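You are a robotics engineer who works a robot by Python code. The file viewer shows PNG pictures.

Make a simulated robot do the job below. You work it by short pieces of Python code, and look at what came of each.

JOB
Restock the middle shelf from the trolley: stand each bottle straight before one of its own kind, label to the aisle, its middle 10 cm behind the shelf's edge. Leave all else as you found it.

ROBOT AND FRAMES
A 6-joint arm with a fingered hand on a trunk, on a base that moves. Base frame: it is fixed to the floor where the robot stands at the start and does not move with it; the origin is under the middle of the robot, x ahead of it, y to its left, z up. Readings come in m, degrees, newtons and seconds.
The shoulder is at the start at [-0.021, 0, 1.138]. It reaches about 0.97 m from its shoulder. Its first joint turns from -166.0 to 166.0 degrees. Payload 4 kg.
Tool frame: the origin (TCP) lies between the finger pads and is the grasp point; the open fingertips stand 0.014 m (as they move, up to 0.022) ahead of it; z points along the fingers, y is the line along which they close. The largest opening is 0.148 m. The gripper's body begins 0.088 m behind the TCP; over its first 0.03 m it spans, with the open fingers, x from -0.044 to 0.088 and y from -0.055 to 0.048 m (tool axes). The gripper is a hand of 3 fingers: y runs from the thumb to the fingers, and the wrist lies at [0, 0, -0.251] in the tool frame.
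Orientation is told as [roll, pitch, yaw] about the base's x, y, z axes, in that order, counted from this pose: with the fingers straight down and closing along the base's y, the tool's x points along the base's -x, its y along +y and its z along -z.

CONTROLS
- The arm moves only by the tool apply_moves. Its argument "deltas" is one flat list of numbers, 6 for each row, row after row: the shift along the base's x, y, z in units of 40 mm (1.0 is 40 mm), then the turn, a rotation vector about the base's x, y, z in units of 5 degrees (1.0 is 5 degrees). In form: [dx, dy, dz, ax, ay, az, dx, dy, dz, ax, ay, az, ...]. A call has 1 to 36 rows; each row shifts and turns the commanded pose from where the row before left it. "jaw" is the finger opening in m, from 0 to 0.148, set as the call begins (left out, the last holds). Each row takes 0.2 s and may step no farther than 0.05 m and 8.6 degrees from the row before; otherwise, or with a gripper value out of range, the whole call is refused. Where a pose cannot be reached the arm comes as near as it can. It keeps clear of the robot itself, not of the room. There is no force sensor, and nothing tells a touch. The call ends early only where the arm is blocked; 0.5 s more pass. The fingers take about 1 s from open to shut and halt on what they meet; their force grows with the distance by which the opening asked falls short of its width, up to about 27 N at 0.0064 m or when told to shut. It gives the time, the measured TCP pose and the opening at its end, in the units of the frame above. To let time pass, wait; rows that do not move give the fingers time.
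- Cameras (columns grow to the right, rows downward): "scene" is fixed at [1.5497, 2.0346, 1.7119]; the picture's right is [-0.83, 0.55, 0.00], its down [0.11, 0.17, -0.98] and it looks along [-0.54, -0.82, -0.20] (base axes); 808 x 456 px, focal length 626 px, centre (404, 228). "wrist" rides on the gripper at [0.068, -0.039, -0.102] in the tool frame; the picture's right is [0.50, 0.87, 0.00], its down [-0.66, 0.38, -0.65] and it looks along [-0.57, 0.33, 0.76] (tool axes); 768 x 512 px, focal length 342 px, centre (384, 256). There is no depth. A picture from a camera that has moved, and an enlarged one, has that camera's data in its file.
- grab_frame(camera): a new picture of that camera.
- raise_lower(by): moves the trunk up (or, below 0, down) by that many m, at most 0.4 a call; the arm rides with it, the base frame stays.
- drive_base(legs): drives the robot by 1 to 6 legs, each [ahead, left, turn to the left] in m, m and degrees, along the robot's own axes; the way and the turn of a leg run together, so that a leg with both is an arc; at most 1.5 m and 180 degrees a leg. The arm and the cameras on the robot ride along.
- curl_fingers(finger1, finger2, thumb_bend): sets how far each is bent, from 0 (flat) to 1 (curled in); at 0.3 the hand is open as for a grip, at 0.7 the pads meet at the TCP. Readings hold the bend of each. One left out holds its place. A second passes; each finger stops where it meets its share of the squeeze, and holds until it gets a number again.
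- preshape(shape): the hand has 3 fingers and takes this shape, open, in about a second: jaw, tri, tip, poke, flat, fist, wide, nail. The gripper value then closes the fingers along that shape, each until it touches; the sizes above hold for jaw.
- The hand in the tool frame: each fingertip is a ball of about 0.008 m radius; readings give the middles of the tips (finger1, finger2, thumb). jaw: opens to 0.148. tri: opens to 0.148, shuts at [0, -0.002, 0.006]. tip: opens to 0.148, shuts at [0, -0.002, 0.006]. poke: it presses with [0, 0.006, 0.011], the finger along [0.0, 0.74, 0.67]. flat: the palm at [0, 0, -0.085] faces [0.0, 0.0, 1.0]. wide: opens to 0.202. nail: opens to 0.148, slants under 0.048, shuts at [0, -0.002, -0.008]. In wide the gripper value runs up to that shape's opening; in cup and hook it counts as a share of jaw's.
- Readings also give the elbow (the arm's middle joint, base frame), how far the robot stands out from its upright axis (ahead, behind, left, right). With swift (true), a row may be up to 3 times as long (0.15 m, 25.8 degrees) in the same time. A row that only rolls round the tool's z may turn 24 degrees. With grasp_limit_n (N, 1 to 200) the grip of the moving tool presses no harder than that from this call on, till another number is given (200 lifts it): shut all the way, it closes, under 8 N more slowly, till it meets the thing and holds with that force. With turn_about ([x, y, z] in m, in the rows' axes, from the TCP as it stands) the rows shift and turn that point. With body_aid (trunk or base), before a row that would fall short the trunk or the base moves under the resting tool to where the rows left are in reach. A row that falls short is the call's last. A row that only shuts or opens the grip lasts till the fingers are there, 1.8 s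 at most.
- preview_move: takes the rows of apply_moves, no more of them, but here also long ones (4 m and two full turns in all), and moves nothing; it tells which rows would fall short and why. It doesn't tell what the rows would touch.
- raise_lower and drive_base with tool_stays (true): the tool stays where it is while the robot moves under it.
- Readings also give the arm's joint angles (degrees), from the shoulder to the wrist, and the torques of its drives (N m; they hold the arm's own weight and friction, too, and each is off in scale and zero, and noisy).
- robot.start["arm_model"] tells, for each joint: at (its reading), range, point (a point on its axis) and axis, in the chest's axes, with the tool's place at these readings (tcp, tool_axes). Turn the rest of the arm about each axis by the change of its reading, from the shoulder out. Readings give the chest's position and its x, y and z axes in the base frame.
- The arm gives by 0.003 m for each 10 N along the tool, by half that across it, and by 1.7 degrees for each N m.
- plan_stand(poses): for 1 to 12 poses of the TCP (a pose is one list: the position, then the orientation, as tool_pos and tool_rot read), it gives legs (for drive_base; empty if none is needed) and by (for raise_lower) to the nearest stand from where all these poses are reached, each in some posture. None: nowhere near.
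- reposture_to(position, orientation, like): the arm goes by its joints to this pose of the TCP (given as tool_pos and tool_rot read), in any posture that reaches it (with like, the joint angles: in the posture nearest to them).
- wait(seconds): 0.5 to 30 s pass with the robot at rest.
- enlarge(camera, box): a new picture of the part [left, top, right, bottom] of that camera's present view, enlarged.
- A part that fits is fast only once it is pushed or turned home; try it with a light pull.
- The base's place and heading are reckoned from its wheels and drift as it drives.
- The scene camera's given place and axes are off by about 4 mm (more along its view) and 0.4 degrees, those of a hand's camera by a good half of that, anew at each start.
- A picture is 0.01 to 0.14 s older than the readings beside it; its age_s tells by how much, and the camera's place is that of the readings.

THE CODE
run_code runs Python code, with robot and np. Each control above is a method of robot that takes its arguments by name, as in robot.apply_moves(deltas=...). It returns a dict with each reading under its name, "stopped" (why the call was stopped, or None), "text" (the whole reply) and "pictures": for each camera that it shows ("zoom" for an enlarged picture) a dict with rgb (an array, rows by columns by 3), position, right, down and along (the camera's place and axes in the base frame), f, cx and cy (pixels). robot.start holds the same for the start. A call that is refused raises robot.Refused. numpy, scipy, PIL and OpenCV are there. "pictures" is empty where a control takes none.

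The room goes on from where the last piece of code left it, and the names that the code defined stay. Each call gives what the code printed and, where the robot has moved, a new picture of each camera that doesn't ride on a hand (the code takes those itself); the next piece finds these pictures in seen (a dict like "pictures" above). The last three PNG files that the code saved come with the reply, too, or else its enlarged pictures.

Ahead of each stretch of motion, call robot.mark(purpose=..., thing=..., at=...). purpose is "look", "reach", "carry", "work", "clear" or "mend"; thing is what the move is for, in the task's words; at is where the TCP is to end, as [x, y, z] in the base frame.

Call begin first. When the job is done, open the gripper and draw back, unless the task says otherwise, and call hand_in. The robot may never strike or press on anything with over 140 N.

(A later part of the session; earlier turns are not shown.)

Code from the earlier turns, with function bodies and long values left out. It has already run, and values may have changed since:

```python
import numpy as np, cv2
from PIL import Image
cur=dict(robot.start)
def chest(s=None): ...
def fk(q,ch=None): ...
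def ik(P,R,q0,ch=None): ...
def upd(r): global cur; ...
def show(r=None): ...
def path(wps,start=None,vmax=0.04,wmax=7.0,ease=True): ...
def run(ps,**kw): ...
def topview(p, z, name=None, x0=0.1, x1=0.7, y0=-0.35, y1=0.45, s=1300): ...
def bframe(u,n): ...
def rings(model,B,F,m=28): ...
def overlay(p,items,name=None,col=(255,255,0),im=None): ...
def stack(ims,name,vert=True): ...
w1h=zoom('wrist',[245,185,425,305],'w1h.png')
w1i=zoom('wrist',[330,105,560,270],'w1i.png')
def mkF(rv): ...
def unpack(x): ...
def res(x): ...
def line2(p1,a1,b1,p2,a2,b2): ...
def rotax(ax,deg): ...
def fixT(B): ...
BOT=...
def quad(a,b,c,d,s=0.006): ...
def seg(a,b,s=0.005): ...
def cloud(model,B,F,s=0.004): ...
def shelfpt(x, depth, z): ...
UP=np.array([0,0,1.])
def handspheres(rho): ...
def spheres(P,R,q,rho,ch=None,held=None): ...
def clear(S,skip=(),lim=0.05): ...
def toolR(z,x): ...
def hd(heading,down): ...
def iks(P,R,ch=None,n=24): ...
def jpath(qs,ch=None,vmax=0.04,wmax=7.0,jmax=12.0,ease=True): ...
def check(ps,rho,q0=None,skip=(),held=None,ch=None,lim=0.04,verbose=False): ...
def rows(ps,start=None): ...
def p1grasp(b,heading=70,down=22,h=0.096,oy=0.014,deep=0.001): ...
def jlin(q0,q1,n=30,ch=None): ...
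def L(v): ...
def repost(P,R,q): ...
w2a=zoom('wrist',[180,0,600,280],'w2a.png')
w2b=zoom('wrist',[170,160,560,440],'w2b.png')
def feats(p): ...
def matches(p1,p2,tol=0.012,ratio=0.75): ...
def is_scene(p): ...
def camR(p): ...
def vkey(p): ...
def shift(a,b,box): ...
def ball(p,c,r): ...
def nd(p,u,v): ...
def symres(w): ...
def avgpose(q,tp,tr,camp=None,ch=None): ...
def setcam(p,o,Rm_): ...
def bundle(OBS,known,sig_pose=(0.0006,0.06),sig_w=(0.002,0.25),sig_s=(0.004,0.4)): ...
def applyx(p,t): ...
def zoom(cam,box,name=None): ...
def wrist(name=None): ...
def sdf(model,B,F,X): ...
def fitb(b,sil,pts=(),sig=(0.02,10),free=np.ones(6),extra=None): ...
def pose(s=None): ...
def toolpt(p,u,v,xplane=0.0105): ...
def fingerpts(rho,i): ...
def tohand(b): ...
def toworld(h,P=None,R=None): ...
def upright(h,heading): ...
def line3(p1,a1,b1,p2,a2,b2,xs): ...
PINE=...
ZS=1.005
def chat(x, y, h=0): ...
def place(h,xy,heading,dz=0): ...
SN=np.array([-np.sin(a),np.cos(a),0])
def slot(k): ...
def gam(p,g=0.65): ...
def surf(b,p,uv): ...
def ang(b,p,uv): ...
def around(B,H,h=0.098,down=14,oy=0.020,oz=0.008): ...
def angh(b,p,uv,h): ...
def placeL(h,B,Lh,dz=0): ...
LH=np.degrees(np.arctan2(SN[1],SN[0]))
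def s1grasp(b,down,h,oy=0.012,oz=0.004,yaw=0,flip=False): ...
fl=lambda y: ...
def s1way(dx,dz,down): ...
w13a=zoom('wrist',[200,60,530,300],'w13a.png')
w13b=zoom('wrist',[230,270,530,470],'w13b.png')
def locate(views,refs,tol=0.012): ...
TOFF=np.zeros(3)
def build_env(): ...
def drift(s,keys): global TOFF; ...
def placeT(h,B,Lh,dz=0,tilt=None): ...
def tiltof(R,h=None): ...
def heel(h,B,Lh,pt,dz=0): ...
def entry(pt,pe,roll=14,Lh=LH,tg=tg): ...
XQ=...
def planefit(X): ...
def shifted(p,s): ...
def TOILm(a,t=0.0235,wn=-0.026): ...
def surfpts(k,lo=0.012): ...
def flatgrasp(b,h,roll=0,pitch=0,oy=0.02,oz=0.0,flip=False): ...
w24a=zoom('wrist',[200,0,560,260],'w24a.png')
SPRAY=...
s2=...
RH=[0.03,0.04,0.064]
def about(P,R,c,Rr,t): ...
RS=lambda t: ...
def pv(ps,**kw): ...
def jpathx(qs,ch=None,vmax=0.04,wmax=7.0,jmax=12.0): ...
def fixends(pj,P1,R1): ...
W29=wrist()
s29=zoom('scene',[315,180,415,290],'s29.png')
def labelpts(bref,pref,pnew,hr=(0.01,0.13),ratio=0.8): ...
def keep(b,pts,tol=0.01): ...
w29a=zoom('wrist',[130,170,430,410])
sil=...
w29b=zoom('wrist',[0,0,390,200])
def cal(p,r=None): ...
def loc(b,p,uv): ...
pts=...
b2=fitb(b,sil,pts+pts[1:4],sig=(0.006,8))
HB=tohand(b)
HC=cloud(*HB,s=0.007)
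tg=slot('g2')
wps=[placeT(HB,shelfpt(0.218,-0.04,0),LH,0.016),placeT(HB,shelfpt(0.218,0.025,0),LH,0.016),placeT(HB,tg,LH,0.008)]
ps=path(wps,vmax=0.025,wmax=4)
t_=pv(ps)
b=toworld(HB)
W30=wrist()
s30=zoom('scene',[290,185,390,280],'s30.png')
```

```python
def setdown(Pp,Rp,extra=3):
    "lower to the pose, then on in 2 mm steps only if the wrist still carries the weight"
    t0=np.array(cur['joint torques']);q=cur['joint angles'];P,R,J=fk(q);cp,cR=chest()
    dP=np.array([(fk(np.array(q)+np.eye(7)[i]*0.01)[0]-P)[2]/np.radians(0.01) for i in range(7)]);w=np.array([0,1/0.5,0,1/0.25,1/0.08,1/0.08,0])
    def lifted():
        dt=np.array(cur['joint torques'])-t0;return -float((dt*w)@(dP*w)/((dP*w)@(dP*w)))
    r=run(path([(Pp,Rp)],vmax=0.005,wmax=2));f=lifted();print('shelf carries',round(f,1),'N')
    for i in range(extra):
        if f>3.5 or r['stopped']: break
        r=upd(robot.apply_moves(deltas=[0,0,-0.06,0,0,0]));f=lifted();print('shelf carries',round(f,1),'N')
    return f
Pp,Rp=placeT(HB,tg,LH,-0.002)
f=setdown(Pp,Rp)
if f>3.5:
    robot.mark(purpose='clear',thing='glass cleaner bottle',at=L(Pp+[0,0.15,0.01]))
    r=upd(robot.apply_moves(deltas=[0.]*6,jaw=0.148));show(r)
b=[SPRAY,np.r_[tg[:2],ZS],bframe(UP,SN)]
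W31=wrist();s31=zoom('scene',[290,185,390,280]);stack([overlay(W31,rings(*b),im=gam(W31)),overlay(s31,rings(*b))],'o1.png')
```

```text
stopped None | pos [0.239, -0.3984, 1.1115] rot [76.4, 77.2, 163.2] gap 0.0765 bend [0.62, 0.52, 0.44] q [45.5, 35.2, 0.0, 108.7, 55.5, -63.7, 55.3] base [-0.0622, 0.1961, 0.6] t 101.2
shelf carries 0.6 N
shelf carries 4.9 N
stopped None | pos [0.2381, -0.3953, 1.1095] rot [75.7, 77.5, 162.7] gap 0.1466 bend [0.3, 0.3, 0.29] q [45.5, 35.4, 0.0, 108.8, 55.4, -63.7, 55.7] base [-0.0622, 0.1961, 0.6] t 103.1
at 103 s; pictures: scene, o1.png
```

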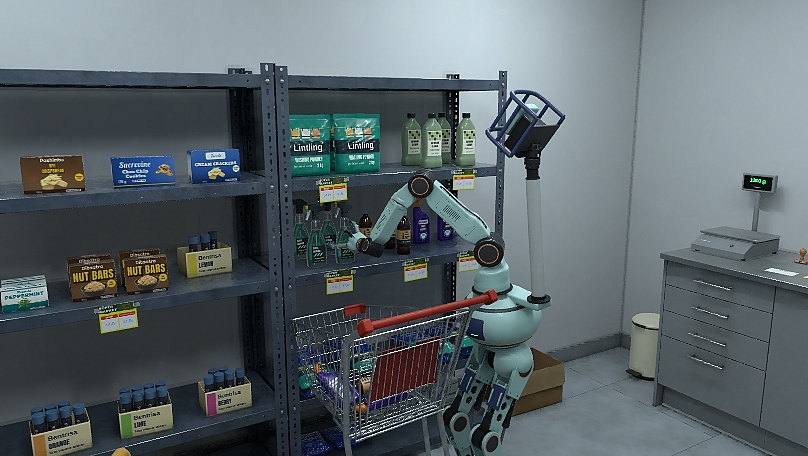

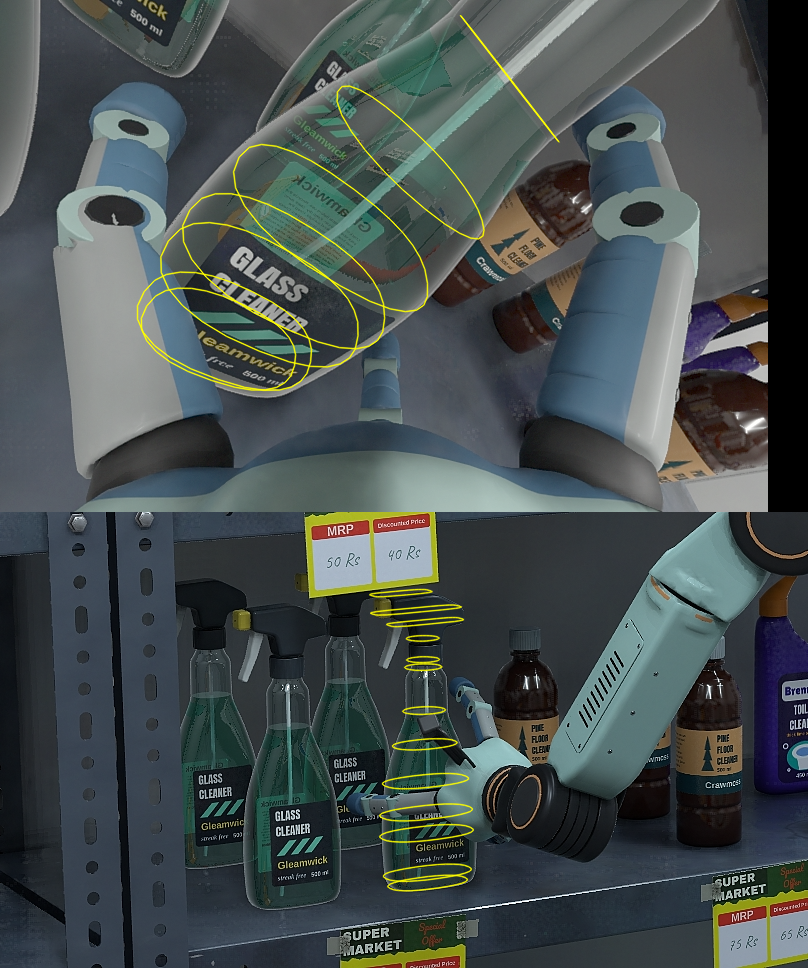

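```python
BOT['S2']=b
XP2=XQ+[-0.003,0,0];m=(np.abs(XP2[:,0]-0.38)<0.04)&(np.abs(XP2[:,1]-0.022)<0.028)&(np.abs(XP2[:,2]-0.628)<0.012);XP2=XP2[m]
w2bS,w1iS,w2aS,w1hS=[shifted(p,TOFF) for p in (w2b,w1i,w2a,w1h)];w13aS,w13bS=[shifted(p,np.array([-0.003,0,0])) for p in (w13a,w13b)]
silP2=[(w2bS,[(150,190),(250,198),(340,208),(140,312),(240,316),(340,318),(104,260),(405,290),(400,228)]),(w1iS,[(195,55),(150,125),(100,205),(305,130),(250,210),(200,280),(275,55),(57,290),(140,347)]),(w13bS,[(400,115),(420,65),(540,140),(510,215),(470,315),(290,350)])]
p2=fitb([PINE,*BOT['P2'][1:]],silP2,sig=(0.006,3),free=np.array([1,1,1,0,1,1]),extra=lambda B,F:sdf(PINE,B,F,XP2[::3])/0.002)
print('label',ang(p2,w2bS,(248,217)),ang(p2,w2bS,(238,293)),ang(p2,w2bS,(324,228)))
p2[2]=rotax(p2[2][:,2],-7)@p2[2];print('label after',ang(p2,w2bS,(248,217)),ang(p2,w2bS,(238,293)),p2[2][:,1])
BOT['P2']=p2;build_env()
for roll in (0,4,8):
  for oy in (0.019,0.021):
    P,R=flatgrasp(p2,0.10,roll,-3,oy=oy,oz=0.003);sol=iks(P,R);print(roll,oy,P,R[:,2],[s.round().tolist() for s in sol],clear(spheres(P,R,sol[0],0.062),lim=0.02))
```

```text
res [-0.2  1.3  1.2 -0.2  0.5  0.3  0.5 -3.2  0.4  2.   1.7  0.8 -0.2  0.3 -0.  -1.   1.  -0.1 -0.7  1.3  0.9  0.4 -0.1  1.8 -3.4 -5.1  0.2  0.4 -0.3 -0.3  0.2
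  0.1 -0.7  0.3  0.7  0.4  0.2  0.2 -0.5  0.8  0.   0.8] 
B [0.2951 0.0319 0.6062] u [ 0.9958 -0.0886 -0.0217] n [ 0.0214 -0.0037  0.9998]
label (-46.7, 0.066) (31.0, 0.0647) (-41.7, 0.1081)
label after (-39.7, 0.066) (38.0, 0.0647) [0.0321 0.1177 0.9925]
0 0.019 [0.3928 0.0039 0.6033] [-0.0841 -0.1129 -0.99  ] [[17.0, 73.0, 0.0, 81.0, -15.0, 23.0, 92.0]] {'th-T2': -0.004, 'th-P2': 0.0, 'f2-P2': 0.007, 'f1-P2': 0.009, 'f1-floor': 0.012, 'th-floor': 0.013, 'cam-T1': 0.018}
0 0.021 [0.3927 0.002  0.6035] [-0.0841 -0.1129 -0.99  ] [[17.0, 74.0, 0.0, 80.0, -14.0, 23.0, 92.0]] {'th-T2': -0.002, 'th-P2': -0.002, 'f2-P2': 0.009, 'f1-P2': 0.01, 'f1-floor': 0.012, 'th-floor': 0.013, 'cam-T1': 0.017}
4 0.019 [0.3928 0.004  0.602 ] [-0.0781 -0.0437 -0.996 ] [[19.0, 74.0, 0.0, 80.0, -4.0, 24.0, 80.0]] {'th-T2': -0.003, 'th-P2': 0.0, 'f2-P2': 0.007, 'f1-floor': 0.009, 'f1-P2': 0.009, 'th-floor': 0.016, 'f2-floor': 0.017, 'cam-T1': 0.017}
4 0.021 [0.3926 0.002  0.6021] [-0.0781 -0.0437 -0.996 ] [[19.0, 74.0, 0.0, 79.0, -4.0, 24.0, 80.0]] {'th-P2': -0.002, 'th-T2': -0.001, 'f1-floor': 0.009, 'f2-P2': 0.009, 'f1-P2': 0.011, 'th-floor': 0.016, 'cam-T1': 0.016, 'f2-floor': 0.017}
8 0.019 [0.3928 0.0042 0.6006] [-0.072   0.0257 -0.9971] [[21.0, 74.0, 0.0, 78.0, 5.0, 25.0, 70.0]] {'th-T2': -0.003, 'th-P2': 0.0, 'f1-floor': 0.005, 'f2-P2': 0.007, 'f1-P2': 0.009, 'f2-floor': 0.014, 'cam-T1': 0.016, 'th-floor': 0.019}
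8 0.021 [0.3926 0.0022 0.6006] [-0.072   0.0257 -0.9971] [[21.0, 74.0, 0.0, 78.0, 5.0, 26.0, 69.0]] {'th-P2': -0.002, 'th-T2': -0.001, 'f1-floor': 0.005, 'f2-P2': 0.009, 'f1-P2': 0.01, 'f2-floor': 0.014, 'cam-T1': 0.015, 'th-floor': 0.019}
at 103 s; pictures: none, as the robot has not moved
```

```python
Pg,Rg=flatgrasp(p2,0.10,2,-2,oy=0.022,oz=0.003);qg=iks(Pg,Rg)[0]
Ppre=Pg-Rg[:,2]*0.13;qpre,_=ik(Ppre,Rg,qg)
Pc,Rc=pose();qc=np.array(cur['joint angles'],float)
ps=path([(Pc-Rc[:,2]*0.06+[-0.003,0,0],Rc),(Pc+[0.012,0.13,0.012],rotax(UP,-3)@Rc)],vmax=0.03);q1_=check(ps,0.082,lim=0.04)
q2_,_=ik(np.array([0.33,-0.15,1.08]),toolR(hd(-78,22),[0.3,0,1]),q1_);print(q1_,q2_,qpre)
qa,_=ik(Pc-Rc[:,2]*0.06+[-0.003,0,0],Rc,qc)
pj=jpathx([qc,qa,q1_,q2_,[18,30,0,115,15,-5,78],qpre],vmax=0.04,wmax=7.5);check(pj,0.082,lim=0.05,verbose=True);print(pv(pj))
```

```text
6 rows; end q [ 30.6  27.4   0.  121.   70.8 -74.1  54.9] max joint step 4.4 ik err 0.0 [('f1-S2', (0.008, 0)), ('f2-S2', (0.013, 0)), ('th-S2', (0.013, 0)), ('th-S1', (0.016, 0)), ('f2-shelf', (0.033, 0))]
[ 30.6186  27.4017   0.     120.994   70.7637 -74.0991  54.8732] [ 18.2999  18.2313   0.     127.3381  74.4268 -54.9432  44.4575] [17.7458 55.6183  0.     92.8735 -7.4146 27.307  84.3114]
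0 [ 0.236 -0.375  1.109] [ 44.  34.   0. 112.  56. -65.  57.] 0.0 [('f1-S2', 0.011), ('th-S2', 0.013), ('f2-S2', 0.017)]
1 [ 0.238 -0.338  1.112] [ 40.  31.   0. 117.  59. -68.  57.] 0.0 [('f1-S2', 0.031), ('th-S2', 0.033), ('f2-shelf', 0.036)]
2 [ 0.242 -0.301  1.118] [ 35.  29.   0. 119.  65. -72.  57.] 0.0 [('f2-shelf', 0.041)]
3 [ 0.251 -0.264  1.121] [ 30.  27.   0. 121.  71. -74.  55.] 0.0 []
4 [ 0.272 -0.233  1.119] [ 26.  25.   0. 123.  72. -72.  52.] 0.0 []
5 [ 0.293 -0.203  1.112] [ 23.  22.   0. 125.  73. -67.  49.] 0.0 []
6 [ 0.312 -0.176  1.1  ] [ 20.  20.   0. 126.  74. -62.  46.] 0.0 []
7 [ 0.328 -0.153  1.084] [ 18.  18.   0. 127.  74. -56.  45.] 0.0 []
8 [ 0.347 -0.138  1.063] [ 18.  18.   0. 127.  73. -49.  46.] 0.0 []
9 [ 0.375 -0.124  1.048] [ 18.  19.   0. 126.  67. -43.  49.] 0.0 []
10 [ 0.403 -0.107  1.034] [ 18.  20.   0. 125.  61. -38.  53.] 0.0 []
11 [ 0.428 -0.088  1.02 ] [ 18.  21.   0. 124.  53. -33.  58.] 0.0 []
12 [ 0.45  -0.066  1.005] [ 18.  23.   0. 123.  45. -27.  63.] 0.0 []
13 [ 0.465 -0.045  0.986] [ 18.  24.   0. 121.  36. -22.  67.] 0.0 []
14 [ 0.473 -0.024  0.965] [ 18.  26.   0. 119.  28. -16.  72.] 0.0 []
15 [ 0.475 -0.007  0.942] [ 18.  28.   0. 117.  20. -10.  76.] 0.0 []
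16 [0.47  0.005 0.917] [ 18.  30.   0. 115.  14.  -4.  78.] 0.0 []
17 [0.461 0.013 0.887] [ 18.  34.   0. 112.   9.   2.  80.] 0.0 []
18 [0.452 0.017 0.854] [ 18.  38.   0. 108.   4.   8.  82.] 0.0 []
19 [0.44  0.017 0.819] [ 18.  43.   0. 104.   0.  14.  83.] 0.0 []
20 [0.426 0.016 0.784] [ 18.  48.   0. 100.  -3.  19.  84.] 0.0 []
21 [0.41  0.013 0.75 ] [18. 53.  0. 95. -6. 25. 84.] 0.0 []
22 [0.401 0.011 0.732] [18. 56.  0. 93. -7. 27. 84.] 0.0 []
23 rows; end q [17.7 55.6  0.  92.9 -7.4 27.3 84.3] max joint step 8.5 ik err 0.0 [('f1-S2', (0.011, 0)), ('th-S2', (0.013, 0)), ('f2-S2', (0.017, 0)), ('th-S1', (0.018, 0)), ('f2-shelf', (0.033, 0))]
every row is in reach
at 103 s; pictures: scene
```

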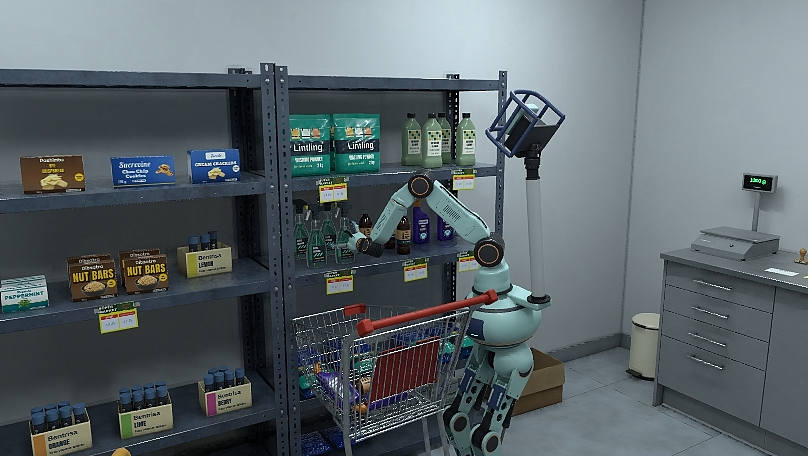

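```python
import inspect
print(pose())
d=rows(pj)
print(np.round(np.array(d).reshape(-1,6),2))
print(Pg,Ppre)
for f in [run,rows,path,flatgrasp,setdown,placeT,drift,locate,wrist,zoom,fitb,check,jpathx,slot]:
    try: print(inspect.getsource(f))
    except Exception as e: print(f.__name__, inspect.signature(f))
```

```text
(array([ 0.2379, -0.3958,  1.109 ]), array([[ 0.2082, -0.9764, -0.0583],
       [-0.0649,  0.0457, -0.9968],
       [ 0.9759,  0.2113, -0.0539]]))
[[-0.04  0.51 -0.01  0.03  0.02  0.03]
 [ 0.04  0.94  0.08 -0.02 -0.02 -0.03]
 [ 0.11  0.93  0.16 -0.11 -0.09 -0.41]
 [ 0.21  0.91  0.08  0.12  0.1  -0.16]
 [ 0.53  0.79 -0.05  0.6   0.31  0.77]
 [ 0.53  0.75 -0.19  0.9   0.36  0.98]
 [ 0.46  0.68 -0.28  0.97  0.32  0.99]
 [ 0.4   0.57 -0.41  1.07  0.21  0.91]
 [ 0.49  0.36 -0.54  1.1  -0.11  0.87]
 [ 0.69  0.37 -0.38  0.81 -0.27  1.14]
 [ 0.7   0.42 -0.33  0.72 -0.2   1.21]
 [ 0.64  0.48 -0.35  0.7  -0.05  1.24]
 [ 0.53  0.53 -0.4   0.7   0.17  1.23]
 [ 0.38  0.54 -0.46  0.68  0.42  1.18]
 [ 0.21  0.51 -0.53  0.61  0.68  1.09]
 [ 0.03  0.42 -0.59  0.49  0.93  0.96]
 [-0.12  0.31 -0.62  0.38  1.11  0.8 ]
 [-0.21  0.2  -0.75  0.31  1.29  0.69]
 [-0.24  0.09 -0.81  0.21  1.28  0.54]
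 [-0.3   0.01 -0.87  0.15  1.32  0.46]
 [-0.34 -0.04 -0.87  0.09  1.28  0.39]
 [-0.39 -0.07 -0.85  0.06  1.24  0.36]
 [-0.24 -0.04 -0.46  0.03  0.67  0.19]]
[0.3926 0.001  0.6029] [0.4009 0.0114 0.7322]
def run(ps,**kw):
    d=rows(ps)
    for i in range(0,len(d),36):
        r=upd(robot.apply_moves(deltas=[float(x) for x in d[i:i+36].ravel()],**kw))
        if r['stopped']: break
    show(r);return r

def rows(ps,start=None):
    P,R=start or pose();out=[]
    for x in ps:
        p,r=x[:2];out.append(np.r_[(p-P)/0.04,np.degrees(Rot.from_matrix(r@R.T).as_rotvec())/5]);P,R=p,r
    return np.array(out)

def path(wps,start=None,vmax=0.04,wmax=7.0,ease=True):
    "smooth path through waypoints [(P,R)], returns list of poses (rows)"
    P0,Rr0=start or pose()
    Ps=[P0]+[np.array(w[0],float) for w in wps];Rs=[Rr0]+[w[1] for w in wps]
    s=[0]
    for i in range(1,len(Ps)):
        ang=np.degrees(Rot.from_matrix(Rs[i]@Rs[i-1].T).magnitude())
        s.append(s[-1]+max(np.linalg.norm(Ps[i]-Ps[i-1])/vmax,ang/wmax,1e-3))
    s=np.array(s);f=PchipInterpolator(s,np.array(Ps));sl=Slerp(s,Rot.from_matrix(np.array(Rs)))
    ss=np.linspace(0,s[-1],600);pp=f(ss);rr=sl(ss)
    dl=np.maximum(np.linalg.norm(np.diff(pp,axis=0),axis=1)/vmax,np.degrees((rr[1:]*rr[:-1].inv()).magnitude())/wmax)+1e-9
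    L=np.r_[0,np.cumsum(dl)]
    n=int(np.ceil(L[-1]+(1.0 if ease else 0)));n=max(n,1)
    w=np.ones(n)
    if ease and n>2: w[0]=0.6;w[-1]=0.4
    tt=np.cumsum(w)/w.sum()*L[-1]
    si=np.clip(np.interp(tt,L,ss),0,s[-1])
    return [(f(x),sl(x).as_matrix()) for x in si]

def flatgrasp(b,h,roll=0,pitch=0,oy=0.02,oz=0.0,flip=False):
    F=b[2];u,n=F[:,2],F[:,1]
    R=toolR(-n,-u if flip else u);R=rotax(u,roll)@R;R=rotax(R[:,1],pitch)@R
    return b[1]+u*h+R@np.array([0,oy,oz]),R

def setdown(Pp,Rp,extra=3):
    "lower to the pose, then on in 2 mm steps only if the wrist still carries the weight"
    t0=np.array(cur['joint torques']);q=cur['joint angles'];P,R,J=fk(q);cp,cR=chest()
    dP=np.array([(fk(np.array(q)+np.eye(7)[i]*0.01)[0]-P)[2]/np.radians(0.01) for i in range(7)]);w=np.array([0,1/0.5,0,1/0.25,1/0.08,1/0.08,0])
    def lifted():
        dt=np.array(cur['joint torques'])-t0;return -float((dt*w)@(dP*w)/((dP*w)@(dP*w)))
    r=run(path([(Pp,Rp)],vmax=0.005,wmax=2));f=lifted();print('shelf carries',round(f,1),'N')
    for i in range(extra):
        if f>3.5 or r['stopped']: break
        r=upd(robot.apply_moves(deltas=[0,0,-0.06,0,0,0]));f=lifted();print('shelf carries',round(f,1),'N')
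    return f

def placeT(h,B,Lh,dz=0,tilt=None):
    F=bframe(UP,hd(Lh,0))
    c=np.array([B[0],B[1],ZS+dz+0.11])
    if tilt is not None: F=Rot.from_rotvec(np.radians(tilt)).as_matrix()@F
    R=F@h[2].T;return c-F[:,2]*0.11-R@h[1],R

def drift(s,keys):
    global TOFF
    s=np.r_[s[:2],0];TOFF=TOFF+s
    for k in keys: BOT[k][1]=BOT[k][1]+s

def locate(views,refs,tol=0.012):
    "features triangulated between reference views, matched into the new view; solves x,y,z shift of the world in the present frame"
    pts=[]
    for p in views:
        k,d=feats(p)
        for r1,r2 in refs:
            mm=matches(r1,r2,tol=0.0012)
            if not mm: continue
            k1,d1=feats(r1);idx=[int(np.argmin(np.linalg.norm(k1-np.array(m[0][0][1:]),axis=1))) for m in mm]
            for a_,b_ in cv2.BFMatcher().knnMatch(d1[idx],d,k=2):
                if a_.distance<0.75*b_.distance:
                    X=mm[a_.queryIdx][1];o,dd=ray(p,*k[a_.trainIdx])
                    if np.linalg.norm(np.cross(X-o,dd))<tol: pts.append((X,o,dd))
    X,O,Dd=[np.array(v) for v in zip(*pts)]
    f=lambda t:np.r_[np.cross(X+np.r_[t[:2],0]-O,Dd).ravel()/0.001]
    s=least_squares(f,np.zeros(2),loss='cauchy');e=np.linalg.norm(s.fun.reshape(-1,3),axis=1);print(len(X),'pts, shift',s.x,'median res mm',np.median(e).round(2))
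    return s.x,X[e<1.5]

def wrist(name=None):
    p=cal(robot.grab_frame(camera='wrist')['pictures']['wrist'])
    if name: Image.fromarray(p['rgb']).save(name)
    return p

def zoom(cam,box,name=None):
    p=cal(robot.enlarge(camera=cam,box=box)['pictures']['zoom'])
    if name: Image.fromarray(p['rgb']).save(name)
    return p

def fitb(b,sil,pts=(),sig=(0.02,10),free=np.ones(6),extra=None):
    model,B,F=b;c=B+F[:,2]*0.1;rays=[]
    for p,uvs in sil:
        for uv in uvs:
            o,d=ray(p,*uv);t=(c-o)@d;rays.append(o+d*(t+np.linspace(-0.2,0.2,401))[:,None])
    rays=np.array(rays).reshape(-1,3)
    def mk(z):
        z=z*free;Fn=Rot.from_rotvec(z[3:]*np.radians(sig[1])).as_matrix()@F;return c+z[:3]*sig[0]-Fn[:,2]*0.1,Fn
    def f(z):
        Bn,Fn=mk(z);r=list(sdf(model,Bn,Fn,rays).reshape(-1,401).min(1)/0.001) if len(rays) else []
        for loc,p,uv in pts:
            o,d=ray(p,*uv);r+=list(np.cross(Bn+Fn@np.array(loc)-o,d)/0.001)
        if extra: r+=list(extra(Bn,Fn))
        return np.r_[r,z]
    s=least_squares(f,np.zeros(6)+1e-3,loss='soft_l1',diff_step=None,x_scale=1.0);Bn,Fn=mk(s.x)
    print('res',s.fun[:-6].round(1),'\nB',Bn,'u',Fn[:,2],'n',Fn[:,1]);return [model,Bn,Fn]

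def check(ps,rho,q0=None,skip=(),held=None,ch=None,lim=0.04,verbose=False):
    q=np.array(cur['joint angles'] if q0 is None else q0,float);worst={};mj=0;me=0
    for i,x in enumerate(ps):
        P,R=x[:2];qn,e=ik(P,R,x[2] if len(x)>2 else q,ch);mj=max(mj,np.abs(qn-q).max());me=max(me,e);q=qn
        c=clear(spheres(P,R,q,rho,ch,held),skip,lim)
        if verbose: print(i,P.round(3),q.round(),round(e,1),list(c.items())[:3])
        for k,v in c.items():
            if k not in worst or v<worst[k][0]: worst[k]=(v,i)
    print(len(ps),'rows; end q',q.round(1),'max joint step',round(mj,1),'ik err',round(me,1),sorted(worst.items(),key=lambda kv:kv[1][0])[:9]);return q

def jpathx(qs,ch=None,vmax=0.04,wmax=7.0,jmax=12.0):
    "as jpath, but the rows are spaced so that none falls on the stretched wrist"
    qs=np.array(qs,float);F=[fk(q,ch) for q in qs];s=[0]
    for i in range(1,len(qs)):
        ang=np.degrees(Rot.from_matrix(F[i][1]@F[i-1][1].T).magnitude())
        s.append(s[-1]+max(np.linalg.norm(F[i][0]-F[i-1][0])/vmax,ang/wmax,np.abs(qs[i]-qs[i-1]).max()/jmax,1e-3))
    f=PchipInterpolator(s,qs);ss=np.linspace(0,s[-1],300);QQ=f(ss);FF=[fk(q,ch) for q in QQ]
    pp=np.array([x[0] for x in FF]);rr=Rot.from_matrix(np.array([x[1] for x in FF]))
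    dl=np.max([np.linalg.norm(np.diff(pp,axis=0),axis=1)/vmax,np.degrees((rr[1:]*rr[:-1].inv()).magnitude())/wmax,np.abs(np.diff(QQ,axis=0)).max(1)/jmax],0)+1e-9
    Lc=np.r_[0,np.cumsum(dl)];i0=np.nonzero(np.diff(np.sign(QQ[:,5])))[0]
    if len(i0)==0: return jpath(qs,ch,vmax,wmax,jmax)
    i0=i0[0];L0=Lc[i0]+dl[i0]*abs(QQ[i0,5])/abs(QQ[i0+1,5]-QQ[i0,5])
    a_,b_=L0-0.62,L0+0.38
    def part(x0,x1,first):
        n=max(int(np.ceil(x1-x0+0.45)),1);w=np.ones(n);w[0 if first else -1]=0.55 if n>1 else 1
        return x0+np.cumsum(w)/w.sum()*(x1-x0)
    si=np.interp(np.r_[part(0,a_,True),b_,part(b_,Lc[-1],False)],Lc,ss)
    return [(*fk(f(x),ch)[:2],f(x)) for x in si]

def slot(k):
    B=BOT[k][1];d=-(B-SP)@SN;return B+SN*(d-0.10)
at 103 s; pictures: none, as the robot has not moved
```

```python
print(pv(pj))
d=rows(pj)
robot.mark(purpose='clear',thing='glass cleaner bottle',at=L(pj[3][0]))
r=upd(robot.apply_moves(deltas=[float(x) for x in d[:4].ravel()]));show(r)
if not r['stopped']:
    wS2=wrist('w_s2.png')
    robot.mark(purpose='reach',thing='lying pine floor cleaner bottle',at=L(Pg))
    r=run(pj[4:],jaw=0.108)
    wP2=wrist('w_p2.png')
```

```text
every row is in reach
stopped None | pos [0.251, -0.2651, 1.1212] rot [75.4, 77.2, 159.9] gap 0.1466 bend [0.3, 0.3, 0.29] q [30.5, 27.2, 0.0, 121.4, 70.4, -74.0, 55.0] base [-0.0622, 0.1962, 0.6] t 104.4
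stopped None | pos [0.4017, 0.0112, 0.731] rot [5.3, -3.5, 174.8] gap 0.1053 bend [0.41, 0.41, 0.42] q [17.4, 55.9, 0.0, 92.6, -8.4, 27.4, 85.4] base [-0.0622, 0.1961, 0.6] t 109.0
at 109 s; pictures: scene, w_s2.png, w_p2.png
```

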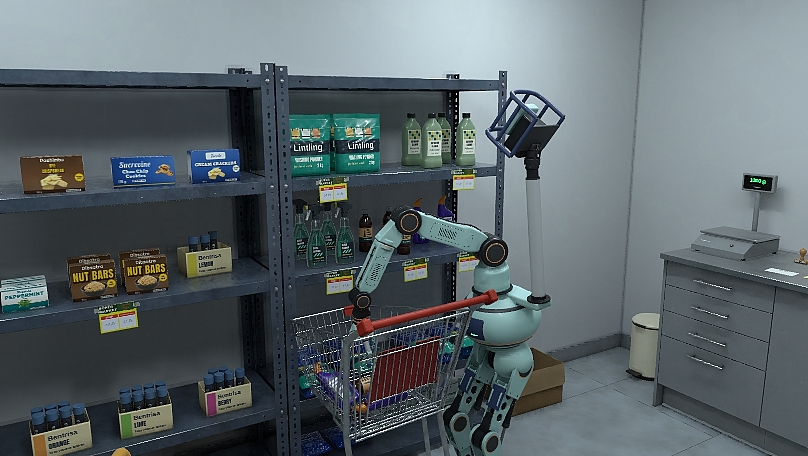

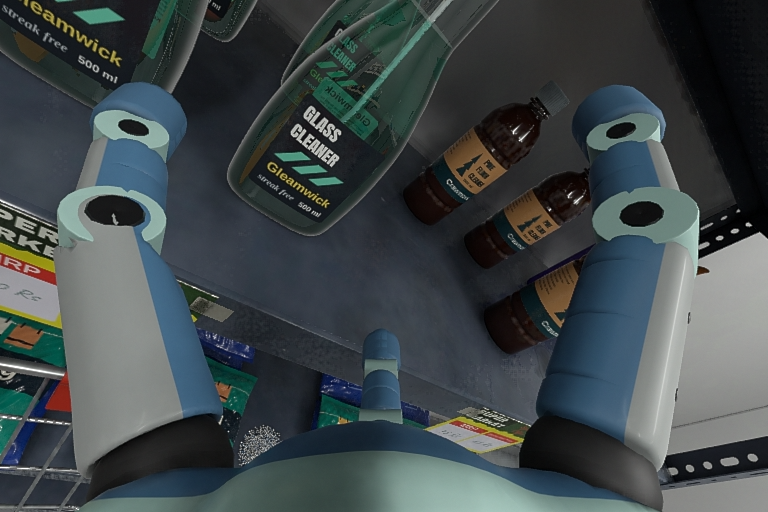

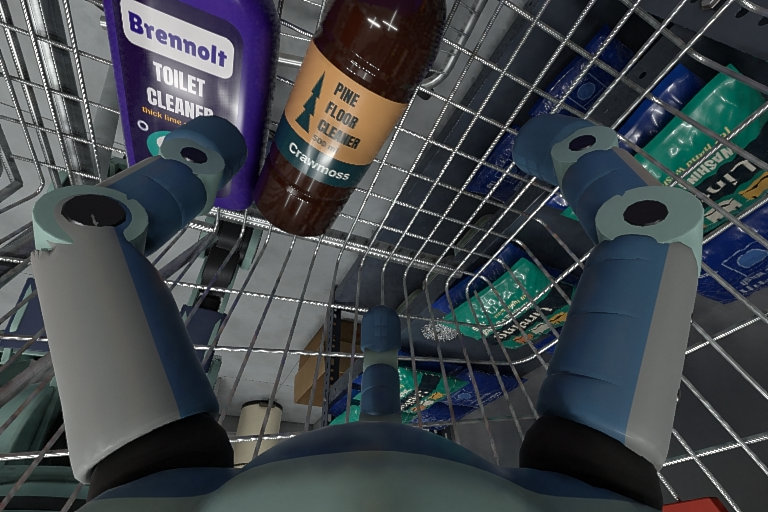

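```python
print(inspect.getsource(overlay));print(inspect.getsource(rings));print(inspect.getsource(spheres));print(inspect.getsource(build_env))
print({k:(v[1].round(4),v[2][:,2].round(3),v[2][:,1].round(3)) for k,v in BOT.items()})
overlay(wP2,[rings(*BOT[k]) for k in ['P2','T2','T1']],'o1.png')
overlay(wS2,[rings(*BOT[k]) for k in BOT if k not in ['P2','T2','T1']],'o2.png')
```

```text
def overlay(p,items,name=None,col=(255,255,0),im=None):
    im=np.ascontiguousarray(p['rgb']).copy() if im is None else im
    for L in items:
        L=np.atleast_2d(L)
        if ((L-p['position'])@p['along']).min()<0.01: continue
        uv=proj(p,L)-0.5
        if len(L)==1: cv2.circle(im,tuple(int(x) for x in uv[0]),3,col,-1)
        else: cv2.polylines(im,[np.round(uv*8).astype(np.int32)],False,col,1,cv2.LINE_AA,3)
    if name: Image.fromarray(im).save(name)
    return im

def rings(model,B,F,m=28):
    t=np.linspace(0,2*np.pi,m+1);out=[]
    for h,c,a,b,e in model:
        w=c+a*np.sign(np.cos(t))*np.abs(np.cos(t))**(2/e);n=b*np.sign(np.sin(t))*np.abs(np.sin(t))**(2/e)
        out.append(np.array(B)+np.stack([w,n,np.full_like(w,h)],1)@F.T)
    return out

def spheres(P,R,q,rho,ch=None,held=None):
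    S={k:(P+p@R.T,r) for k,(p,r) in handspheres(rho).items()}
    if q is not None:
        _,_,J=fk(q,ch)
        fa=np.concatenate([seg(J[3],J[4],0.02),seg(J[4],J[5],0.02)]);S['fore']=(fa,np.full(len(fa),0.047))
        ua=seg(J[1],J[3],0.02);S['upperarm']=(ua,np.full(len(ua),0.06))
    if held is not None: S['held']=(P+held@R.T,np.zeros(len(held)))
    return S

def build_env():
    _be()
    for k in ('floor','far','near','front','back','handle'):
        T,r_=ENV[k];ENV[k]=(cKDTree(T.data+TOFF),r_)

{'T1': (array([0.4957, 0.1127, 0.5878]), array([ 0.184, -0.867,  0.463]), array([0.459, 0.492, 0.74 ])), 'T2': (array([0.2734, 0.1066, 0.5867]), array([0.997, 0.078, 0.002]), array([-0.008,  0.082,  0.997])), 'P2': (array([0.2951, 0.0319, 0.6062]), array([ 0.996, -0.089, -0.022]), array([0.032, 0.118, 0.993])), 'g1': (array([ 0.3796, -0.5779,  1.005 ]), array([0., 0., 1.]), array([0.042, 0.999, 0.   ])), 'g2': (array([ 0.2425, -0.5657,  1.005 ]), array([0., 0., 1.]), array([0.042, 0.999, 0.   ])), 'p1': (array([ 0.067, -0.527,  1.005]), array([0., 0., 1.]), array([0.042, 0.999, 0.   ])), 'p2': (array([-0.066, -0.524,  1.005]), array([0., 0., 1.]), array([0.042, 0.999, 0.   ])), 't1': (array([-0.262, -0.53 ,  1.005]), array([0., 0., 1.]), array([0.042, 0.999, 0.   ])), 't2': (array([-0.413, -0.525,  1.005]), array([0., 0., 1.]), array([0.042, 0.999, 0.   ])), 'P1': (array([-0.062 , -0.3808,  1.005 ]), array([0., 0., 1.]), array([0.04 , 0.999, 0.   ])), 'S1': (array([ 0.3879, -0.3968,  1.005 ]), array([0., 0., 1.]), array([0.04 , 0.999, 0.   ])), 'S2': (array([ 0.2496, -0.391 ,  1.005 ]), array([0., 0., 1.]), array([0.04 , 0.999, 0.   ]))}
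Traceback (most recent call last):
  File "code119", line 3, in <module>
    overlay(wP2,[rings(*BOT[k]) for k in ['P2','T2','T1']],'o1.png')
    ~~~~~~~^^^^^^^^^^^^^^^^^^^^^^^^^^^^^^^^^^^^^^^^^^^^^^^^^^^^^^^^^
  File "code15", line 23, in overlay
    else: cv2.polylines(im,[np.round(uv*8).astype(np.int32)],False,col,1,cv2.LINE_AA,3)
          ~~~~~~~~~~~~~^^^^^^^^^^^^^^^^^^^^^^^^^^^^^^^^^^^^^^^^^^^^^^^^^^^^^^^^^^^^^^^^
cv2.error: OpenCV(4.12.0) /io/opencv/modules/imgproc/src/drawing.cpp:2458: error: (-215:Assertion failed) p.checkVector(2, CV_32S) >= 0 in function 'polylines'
at 109 s; pictures: none, as the robot has not moved
```

```python
def ov(p,bs,name,s=1.5):
    im=overlay(p,sum([rings(*b) for b in bs],[]))
    Image.fromarray(im).resize((int(im.shape[1]*s),int(im.shape[0]*s)),Image.LANCZOS).save(name)
ov(wP2,[BOT[k] for k in ['P2','T2','T1']],'o1.png')
ov(wS2,[BOT[k] for k in BOT if k not in ['P2','T2','T1']],'o2.png')
```

```text
at 109 s; pictures: o1.png, o2.png
```

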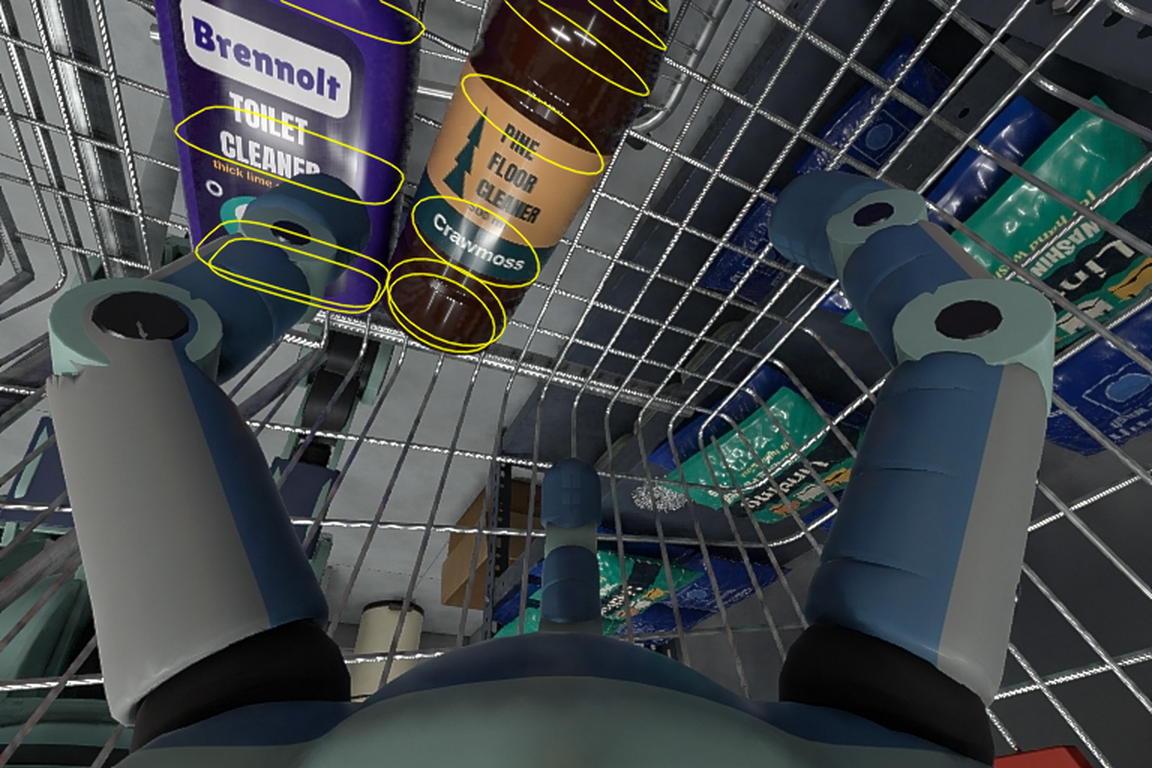

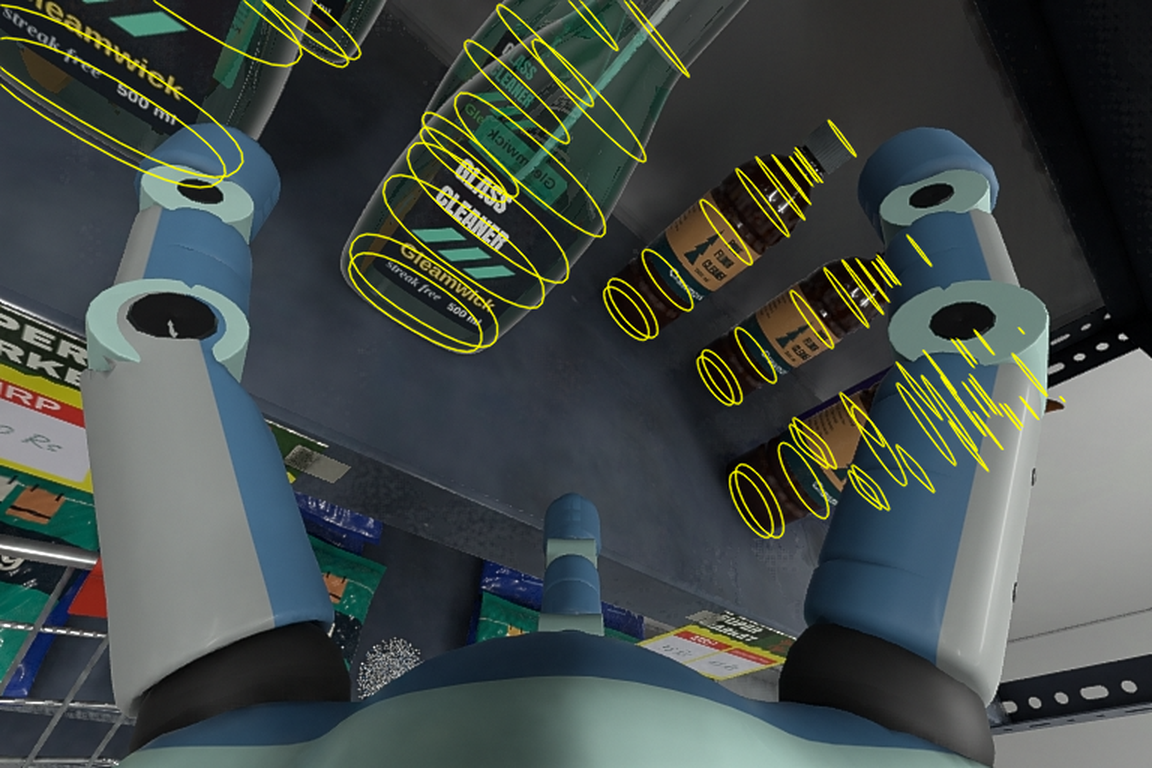

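```python
p2=BOT['P2']
p2f=fitb(p2,[(wP2,[(313,38),(286,108),(270,150),(256,195),(413,100),(380,150),(352,195),(329,225),(305,235),(445,20)])],sig=(0.004,2))
print(cur['finger tips'] if 'finger tips' in cur else cur.keys())
Pg,Rg=flatgrasp(p2,0.10,2,-2,oy=0.022,oz=0.003)
ps=path([(Pg,Rg)],vmax=0.025)
check(ps,0.062,verbose=True)
```

```text
res [ 0.6  0.3 -0.1  0.2  1.   0.5  1.1 -1.  -0.1 -0.4] 
B [0.2952 0.0336 0.6069] u [ 0.9948 -0.1016 -0.0009] n [0.013  0.1193 0.9928]
dict_keys(['stopped', 'text', 'clock', 'tool_pos', 'tool_rot', 'finger_gap', 'shape', 'bend', 'fingertips', 'joint angles', 'joint torques', 'elbow', 'trunk travel left (down, up)', 'robot x, y, heading', 'stands out', 'chest position', 'chest axes', 'pictures', 'arm_model', "joints allow a turn about the tool's z of", 'taken', 'stopped in leg 1'])
0 [0.401 0.011 0.718] [18. 58.  0. 92. -8. 27. 85.] 0.0 []
1 [0.399 0.009 0.697] [18. 60.  0. 90. -9. 25. 86.] 0.0 [('f1-T1', 0.035)]
2 [0.398 0.007 0.675] [18. 63.  0. 89. -9. 24. 86.] 0.0 [('f1-T1', 0.027), ('th-P2', 0.034)]
3 [0.396 0.005 0.654] [18. 66.  0. 87. -9. 23. 86.] 0.0 [('th-P2', 0.018), ('f1-T1', 0.025), ('th-T2', 0.026)]
4 [0.395 0.004 0.633] [18. 69.  0. 84. -9. 22. 86.] 0.0 [('th-P2', 0.005), ('th-T2', 0.009), ('f1-P2', 0.017)]
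5 [0.393 0.002 0.611] [18. 72.  0. 82. -9. 22. 85.] 0.0 [('th-P2', -0.001), ('th-T2', 0.0), ('f2-P2', 0.012)]
6 [0.393 0.001 0.603] [19. 73.  0. 81. -9. 21. 85.] 0.0 [('th-P2', -0.003), ('th-T2', -0.001), ('f2-P2', 0.01)]
7 rows; end q [18.5 73.3  0.  81.  -9.1 21.5 85.4] max joint step 3.0 ik err 0.0 [('th-P2', (-0.003, 6)), ('th-T2', (-0.001, 6)), ('f2-P2', (0.01, 6)), ('f1-P2', (0.011, 6)), ('f1-floor', (0.011, 6)), ('th-floor', (0.015, 6)), ('f2-floor', (0.018, 6)), ('cam-T1', (0.019, 6)), ('f1-T1', (0.024, 5))]
at 109 s; pictures: none, as the robot has not moved
```

```python
BOT['P2']=p2=p2f
Pg,Rg=flatgrasp(p2,0.10,2,-2,oy=0.0215,oz=0.003)
print(Pg)
robot.mark(purpose='reach',thing='lying pine floor cleaner bottle',at=L(Pg))
r=run(path([(Pg,Rg)],vmax=0.025))
wa=wrist('wa.png')
print(cur['fingertips'],np.round(cur['joint torques'],2))
if not r['stopped'] and np.linalg.norm(pose()[0]-Pg)<0.004:
    r=upd(robot.apply_moves(deltas=[0]*6,jaw=0.0));show(r)
    wb=wrist('wb.png');print(cur['fingertips'],np.round(cur['joint torques'],2))
```

```text
[0.3924 0.0019 0.6057]
stopped None | pos [0.3918, 0.0007, 0.6073] rot [4.6, -1.9, 173.9] gap 0.1053 bend [0.41, 0.41, 0.42] q [18.8, 72.3, 0.0, 83.0, -8.2, 19.2, 85.5] base [-0.0622, 0.1962, 0.6] t 110.9
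[[0.0538, 0.0311, 0.0064], [-0.0533, 0.0309, 0.0057], [-0.0005, -0.0625, 0.0049]] [  0.55 -24.99  -0.28  -3.11  -0.16  -0.12  -0.01]
stopped None | pos [0.3917, 0.0004, 0.6074] rot [4.6, -1.8, 173.9] gap 0.0657 bend [0.6, 0.6, 0.43] q [18.8, 72.3, 0.0, 83.1, -8.3, 19.1, 85.6] base [-0.0622, 0.1961, 0.6] t 113.8
[[0.0212, 0.0134, 0.0056], [-0.0219, 0.0127, 0.006], [-0.0008, -0.0623, 0.0059]] [  0.43 -24.59  -0.24  -3.5   -0.07  -0.09  -0.01]
at 114 s; pictures: scene, wa.png, wb.png
```

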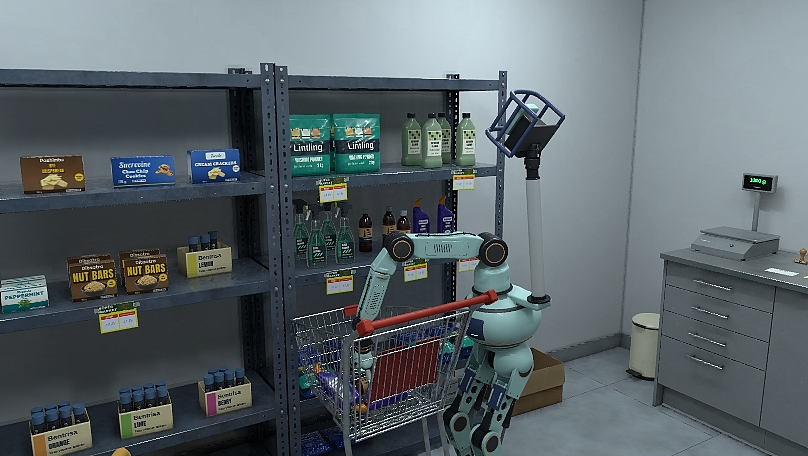

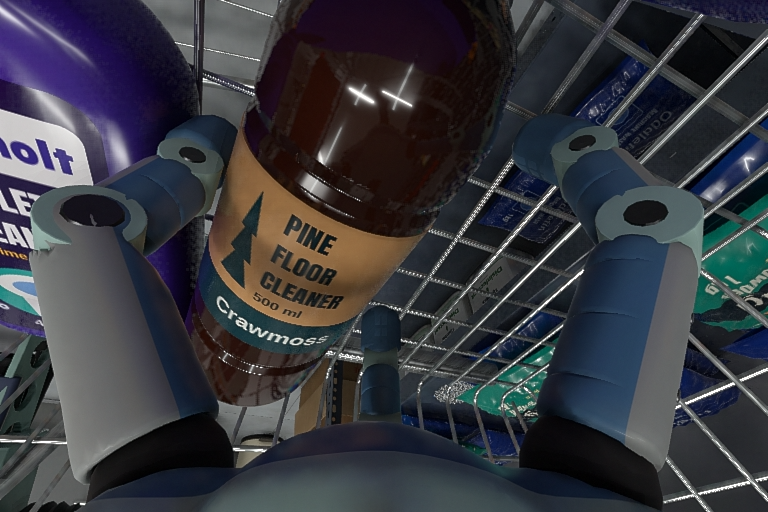

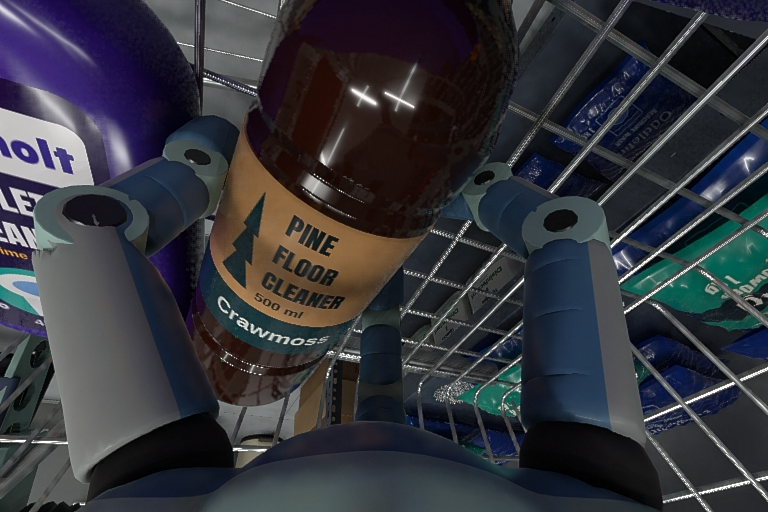

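```python
p2h=fitb(p2,[(wb,[(272,25),(246,115),(228,180),(212,240),(197,285),(191,320),(512,60),(495,125),(457,190),(420,238),(385,287),(350,330),(322,365),(290,393),(255,405)])],sig=(0.003,2))
HB=tohand(p2h);print(HB[1],HB[2])
ov(wb,[p2h],'o1.png')
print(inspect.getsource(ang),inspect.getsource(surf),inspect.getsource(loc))
for nm,uv in [('C',(222,304)),('tree',(262,192)),('s',(322,340)),('w',(257,330))]:
    try: print(nm,ang(p2h,wb,*uv))
    except Exception as e: print(e)
B=slot('p1');print(B)
Pp,Rp=placeT(HB,B,LH,0.008)
for q,e in iks(Pp,Rp)[:4] if False else []: print(q,e)
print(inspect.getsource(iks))
```

```text
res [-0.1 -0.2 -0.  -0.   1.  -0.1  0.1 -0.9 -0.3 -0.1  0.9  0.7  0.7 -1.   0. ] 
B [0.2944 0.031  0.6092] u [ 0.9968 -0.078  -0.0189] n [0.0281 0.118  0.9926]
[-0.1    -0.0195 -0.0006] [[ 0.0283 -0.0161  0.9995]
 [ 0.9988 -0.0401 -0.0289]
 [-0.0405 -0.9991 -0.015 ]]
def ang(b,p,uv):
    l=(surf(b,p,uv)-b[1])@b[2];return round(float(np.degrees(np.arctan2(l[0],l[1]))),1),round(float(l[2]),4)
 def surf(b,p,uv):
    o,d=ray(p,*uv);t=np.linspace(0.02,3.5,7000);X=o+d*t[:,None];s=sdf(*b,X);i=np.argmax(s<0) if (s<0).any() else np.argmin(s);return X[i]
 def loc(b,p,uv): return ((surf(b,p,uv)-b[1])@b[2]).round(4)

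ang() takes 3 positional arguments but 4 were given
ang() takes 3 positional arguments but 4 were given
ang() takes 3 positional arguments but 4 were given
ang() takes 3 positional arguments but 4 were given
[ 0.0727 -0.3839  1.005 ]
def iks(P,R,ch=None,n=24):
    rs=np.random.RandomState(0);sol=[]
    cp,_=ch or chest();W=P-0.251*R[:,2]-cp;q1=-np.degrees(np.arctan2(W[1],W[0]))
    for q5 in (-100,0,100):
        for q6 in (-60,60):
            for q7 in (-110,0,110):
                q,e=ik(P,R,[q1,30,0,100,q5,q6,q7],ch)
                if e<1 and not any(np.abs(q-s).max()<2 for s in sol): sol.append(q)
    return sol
at 114 s; pictures: o1.png
```

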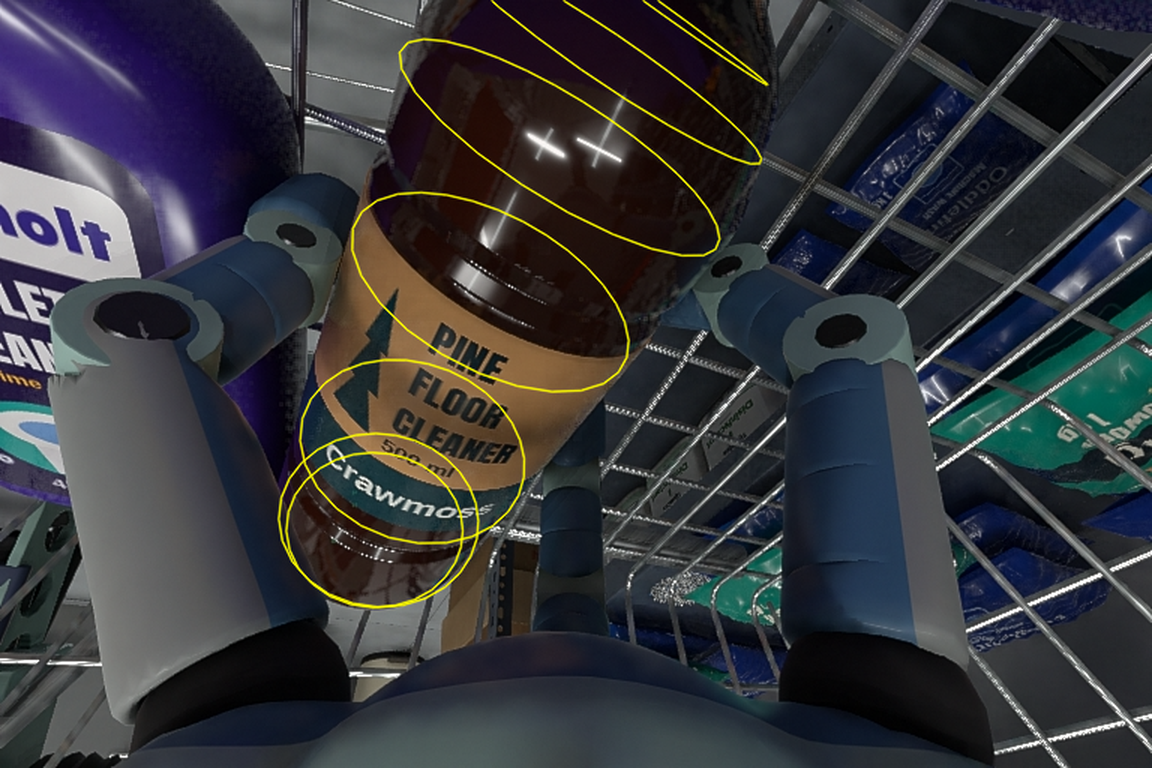

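```python
for nm,uv in [('C',(218,304)),('tree',(262,192)),('s',(327,339)),('w',(257,330))]:
    print(nm,ang(p2h,wb,uv))
for q in iks(Pp,Rp): print(q.round(1))
print(Pp,Rp)
for dx,dy,yaw in [(0,0.05,0),(0.01,0.08,0),(0.04,0.12,10),(0.08,0.15,20),(0.15,0.2,30)]:
    P=Pp+[dx,dy,0.01];R=rotax(UP,yaw)@Rp
    print(dx,dy,yaw,np.linalg.norm(P-0.251*R[:,2]-[-0.083,0.196,1.138]).round(3),[q.round().tolist() for q in iks(P,R)])
print(robot.start['arm_model'] and [(j['range']) for j in robot.start['arm_model']['joints']] if 'joints' in robot.start['arm_model'] else robot.start['arm_model'])
```

```text
C (-39.3, 0.0628)
tree (-35.8, 0.1147)
s (37.4, 0.0648)
w (-9.4, 0.0657)
[  67.5   28.6    0.   132.9 -156.2   72.1  -88.9]
[ 67.5  28.6   0.  132.9  23.8 -72.1  91.1]
[ 0.0504 -0.386   1.1124] [[-0.0289 -0.9996  0.0004]
 [-0.015   0.     -0.9999]
 [ 0.9995 -0.0289 -0.015 ]]
0 0.05 0 0.311 [[64.0, 24.0, 0.0, 141.0, -153.0, 75.0, -88.0], [64.0, 24.0, 0.0, 141.0, 27.0, -75.0, 92.0]]
0.01 0.08 0 0.289 [[60.0, 22.0, 0.0, 145.0, -149.0, 78.0, -88.0], [60.0, 22.0, 0.0, 145.0, 31.0, -78.0, 92.0]]
0.04 0.12 10 0.251 []
0.08 0.15 20 0.234 []
0.15 0.2 30 0.228 []
{'at': [-27.17, 1.64, 0.0, 98.9, -3.27, 73.37, -62.06], 'range': [[-164.0, 164.0], [-84.0, 118.0], [0.0, 0.0], [2.0, 147.0], [-164.0, 164.0], [-115.0, 115.0], [-172.0, 172.0]], 'point': [[0.03, 0.0, -0.1675], [0.03, 0.0, 0.0], [0.0329, 0.0015, 0.1123], [0.0733, 0.0222, 0.3732], [0.1762, 0.0751, 0.3903], [0.3818, 0.1805, 0.3474], [0.3902, 0.1805, 0.2779]], 'axis': [[0.0, 0.0, -1.0], [-0.4566, 0.8897, 0.0], [0.0, 0.0, 0.0], [-0.4566, 0.8897, 0.0], [0.8747, 0.4489, -0.1828], [-0.4651, 0.8835, -0.0562], [0.1198, 0.0, -0.9928]], 'slides': [False, False, False, False, False, False, False], 'tcp': [0.4118, 0.1805, 0.0985], 'tool_axes': [[-0.9928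, 0.0001, -0.1198], [0.0001, 1.0, 0.0], [0.1198, 0.0, -0.9928]]}
at 114 s; pictures: none, as the robot has not moved
```

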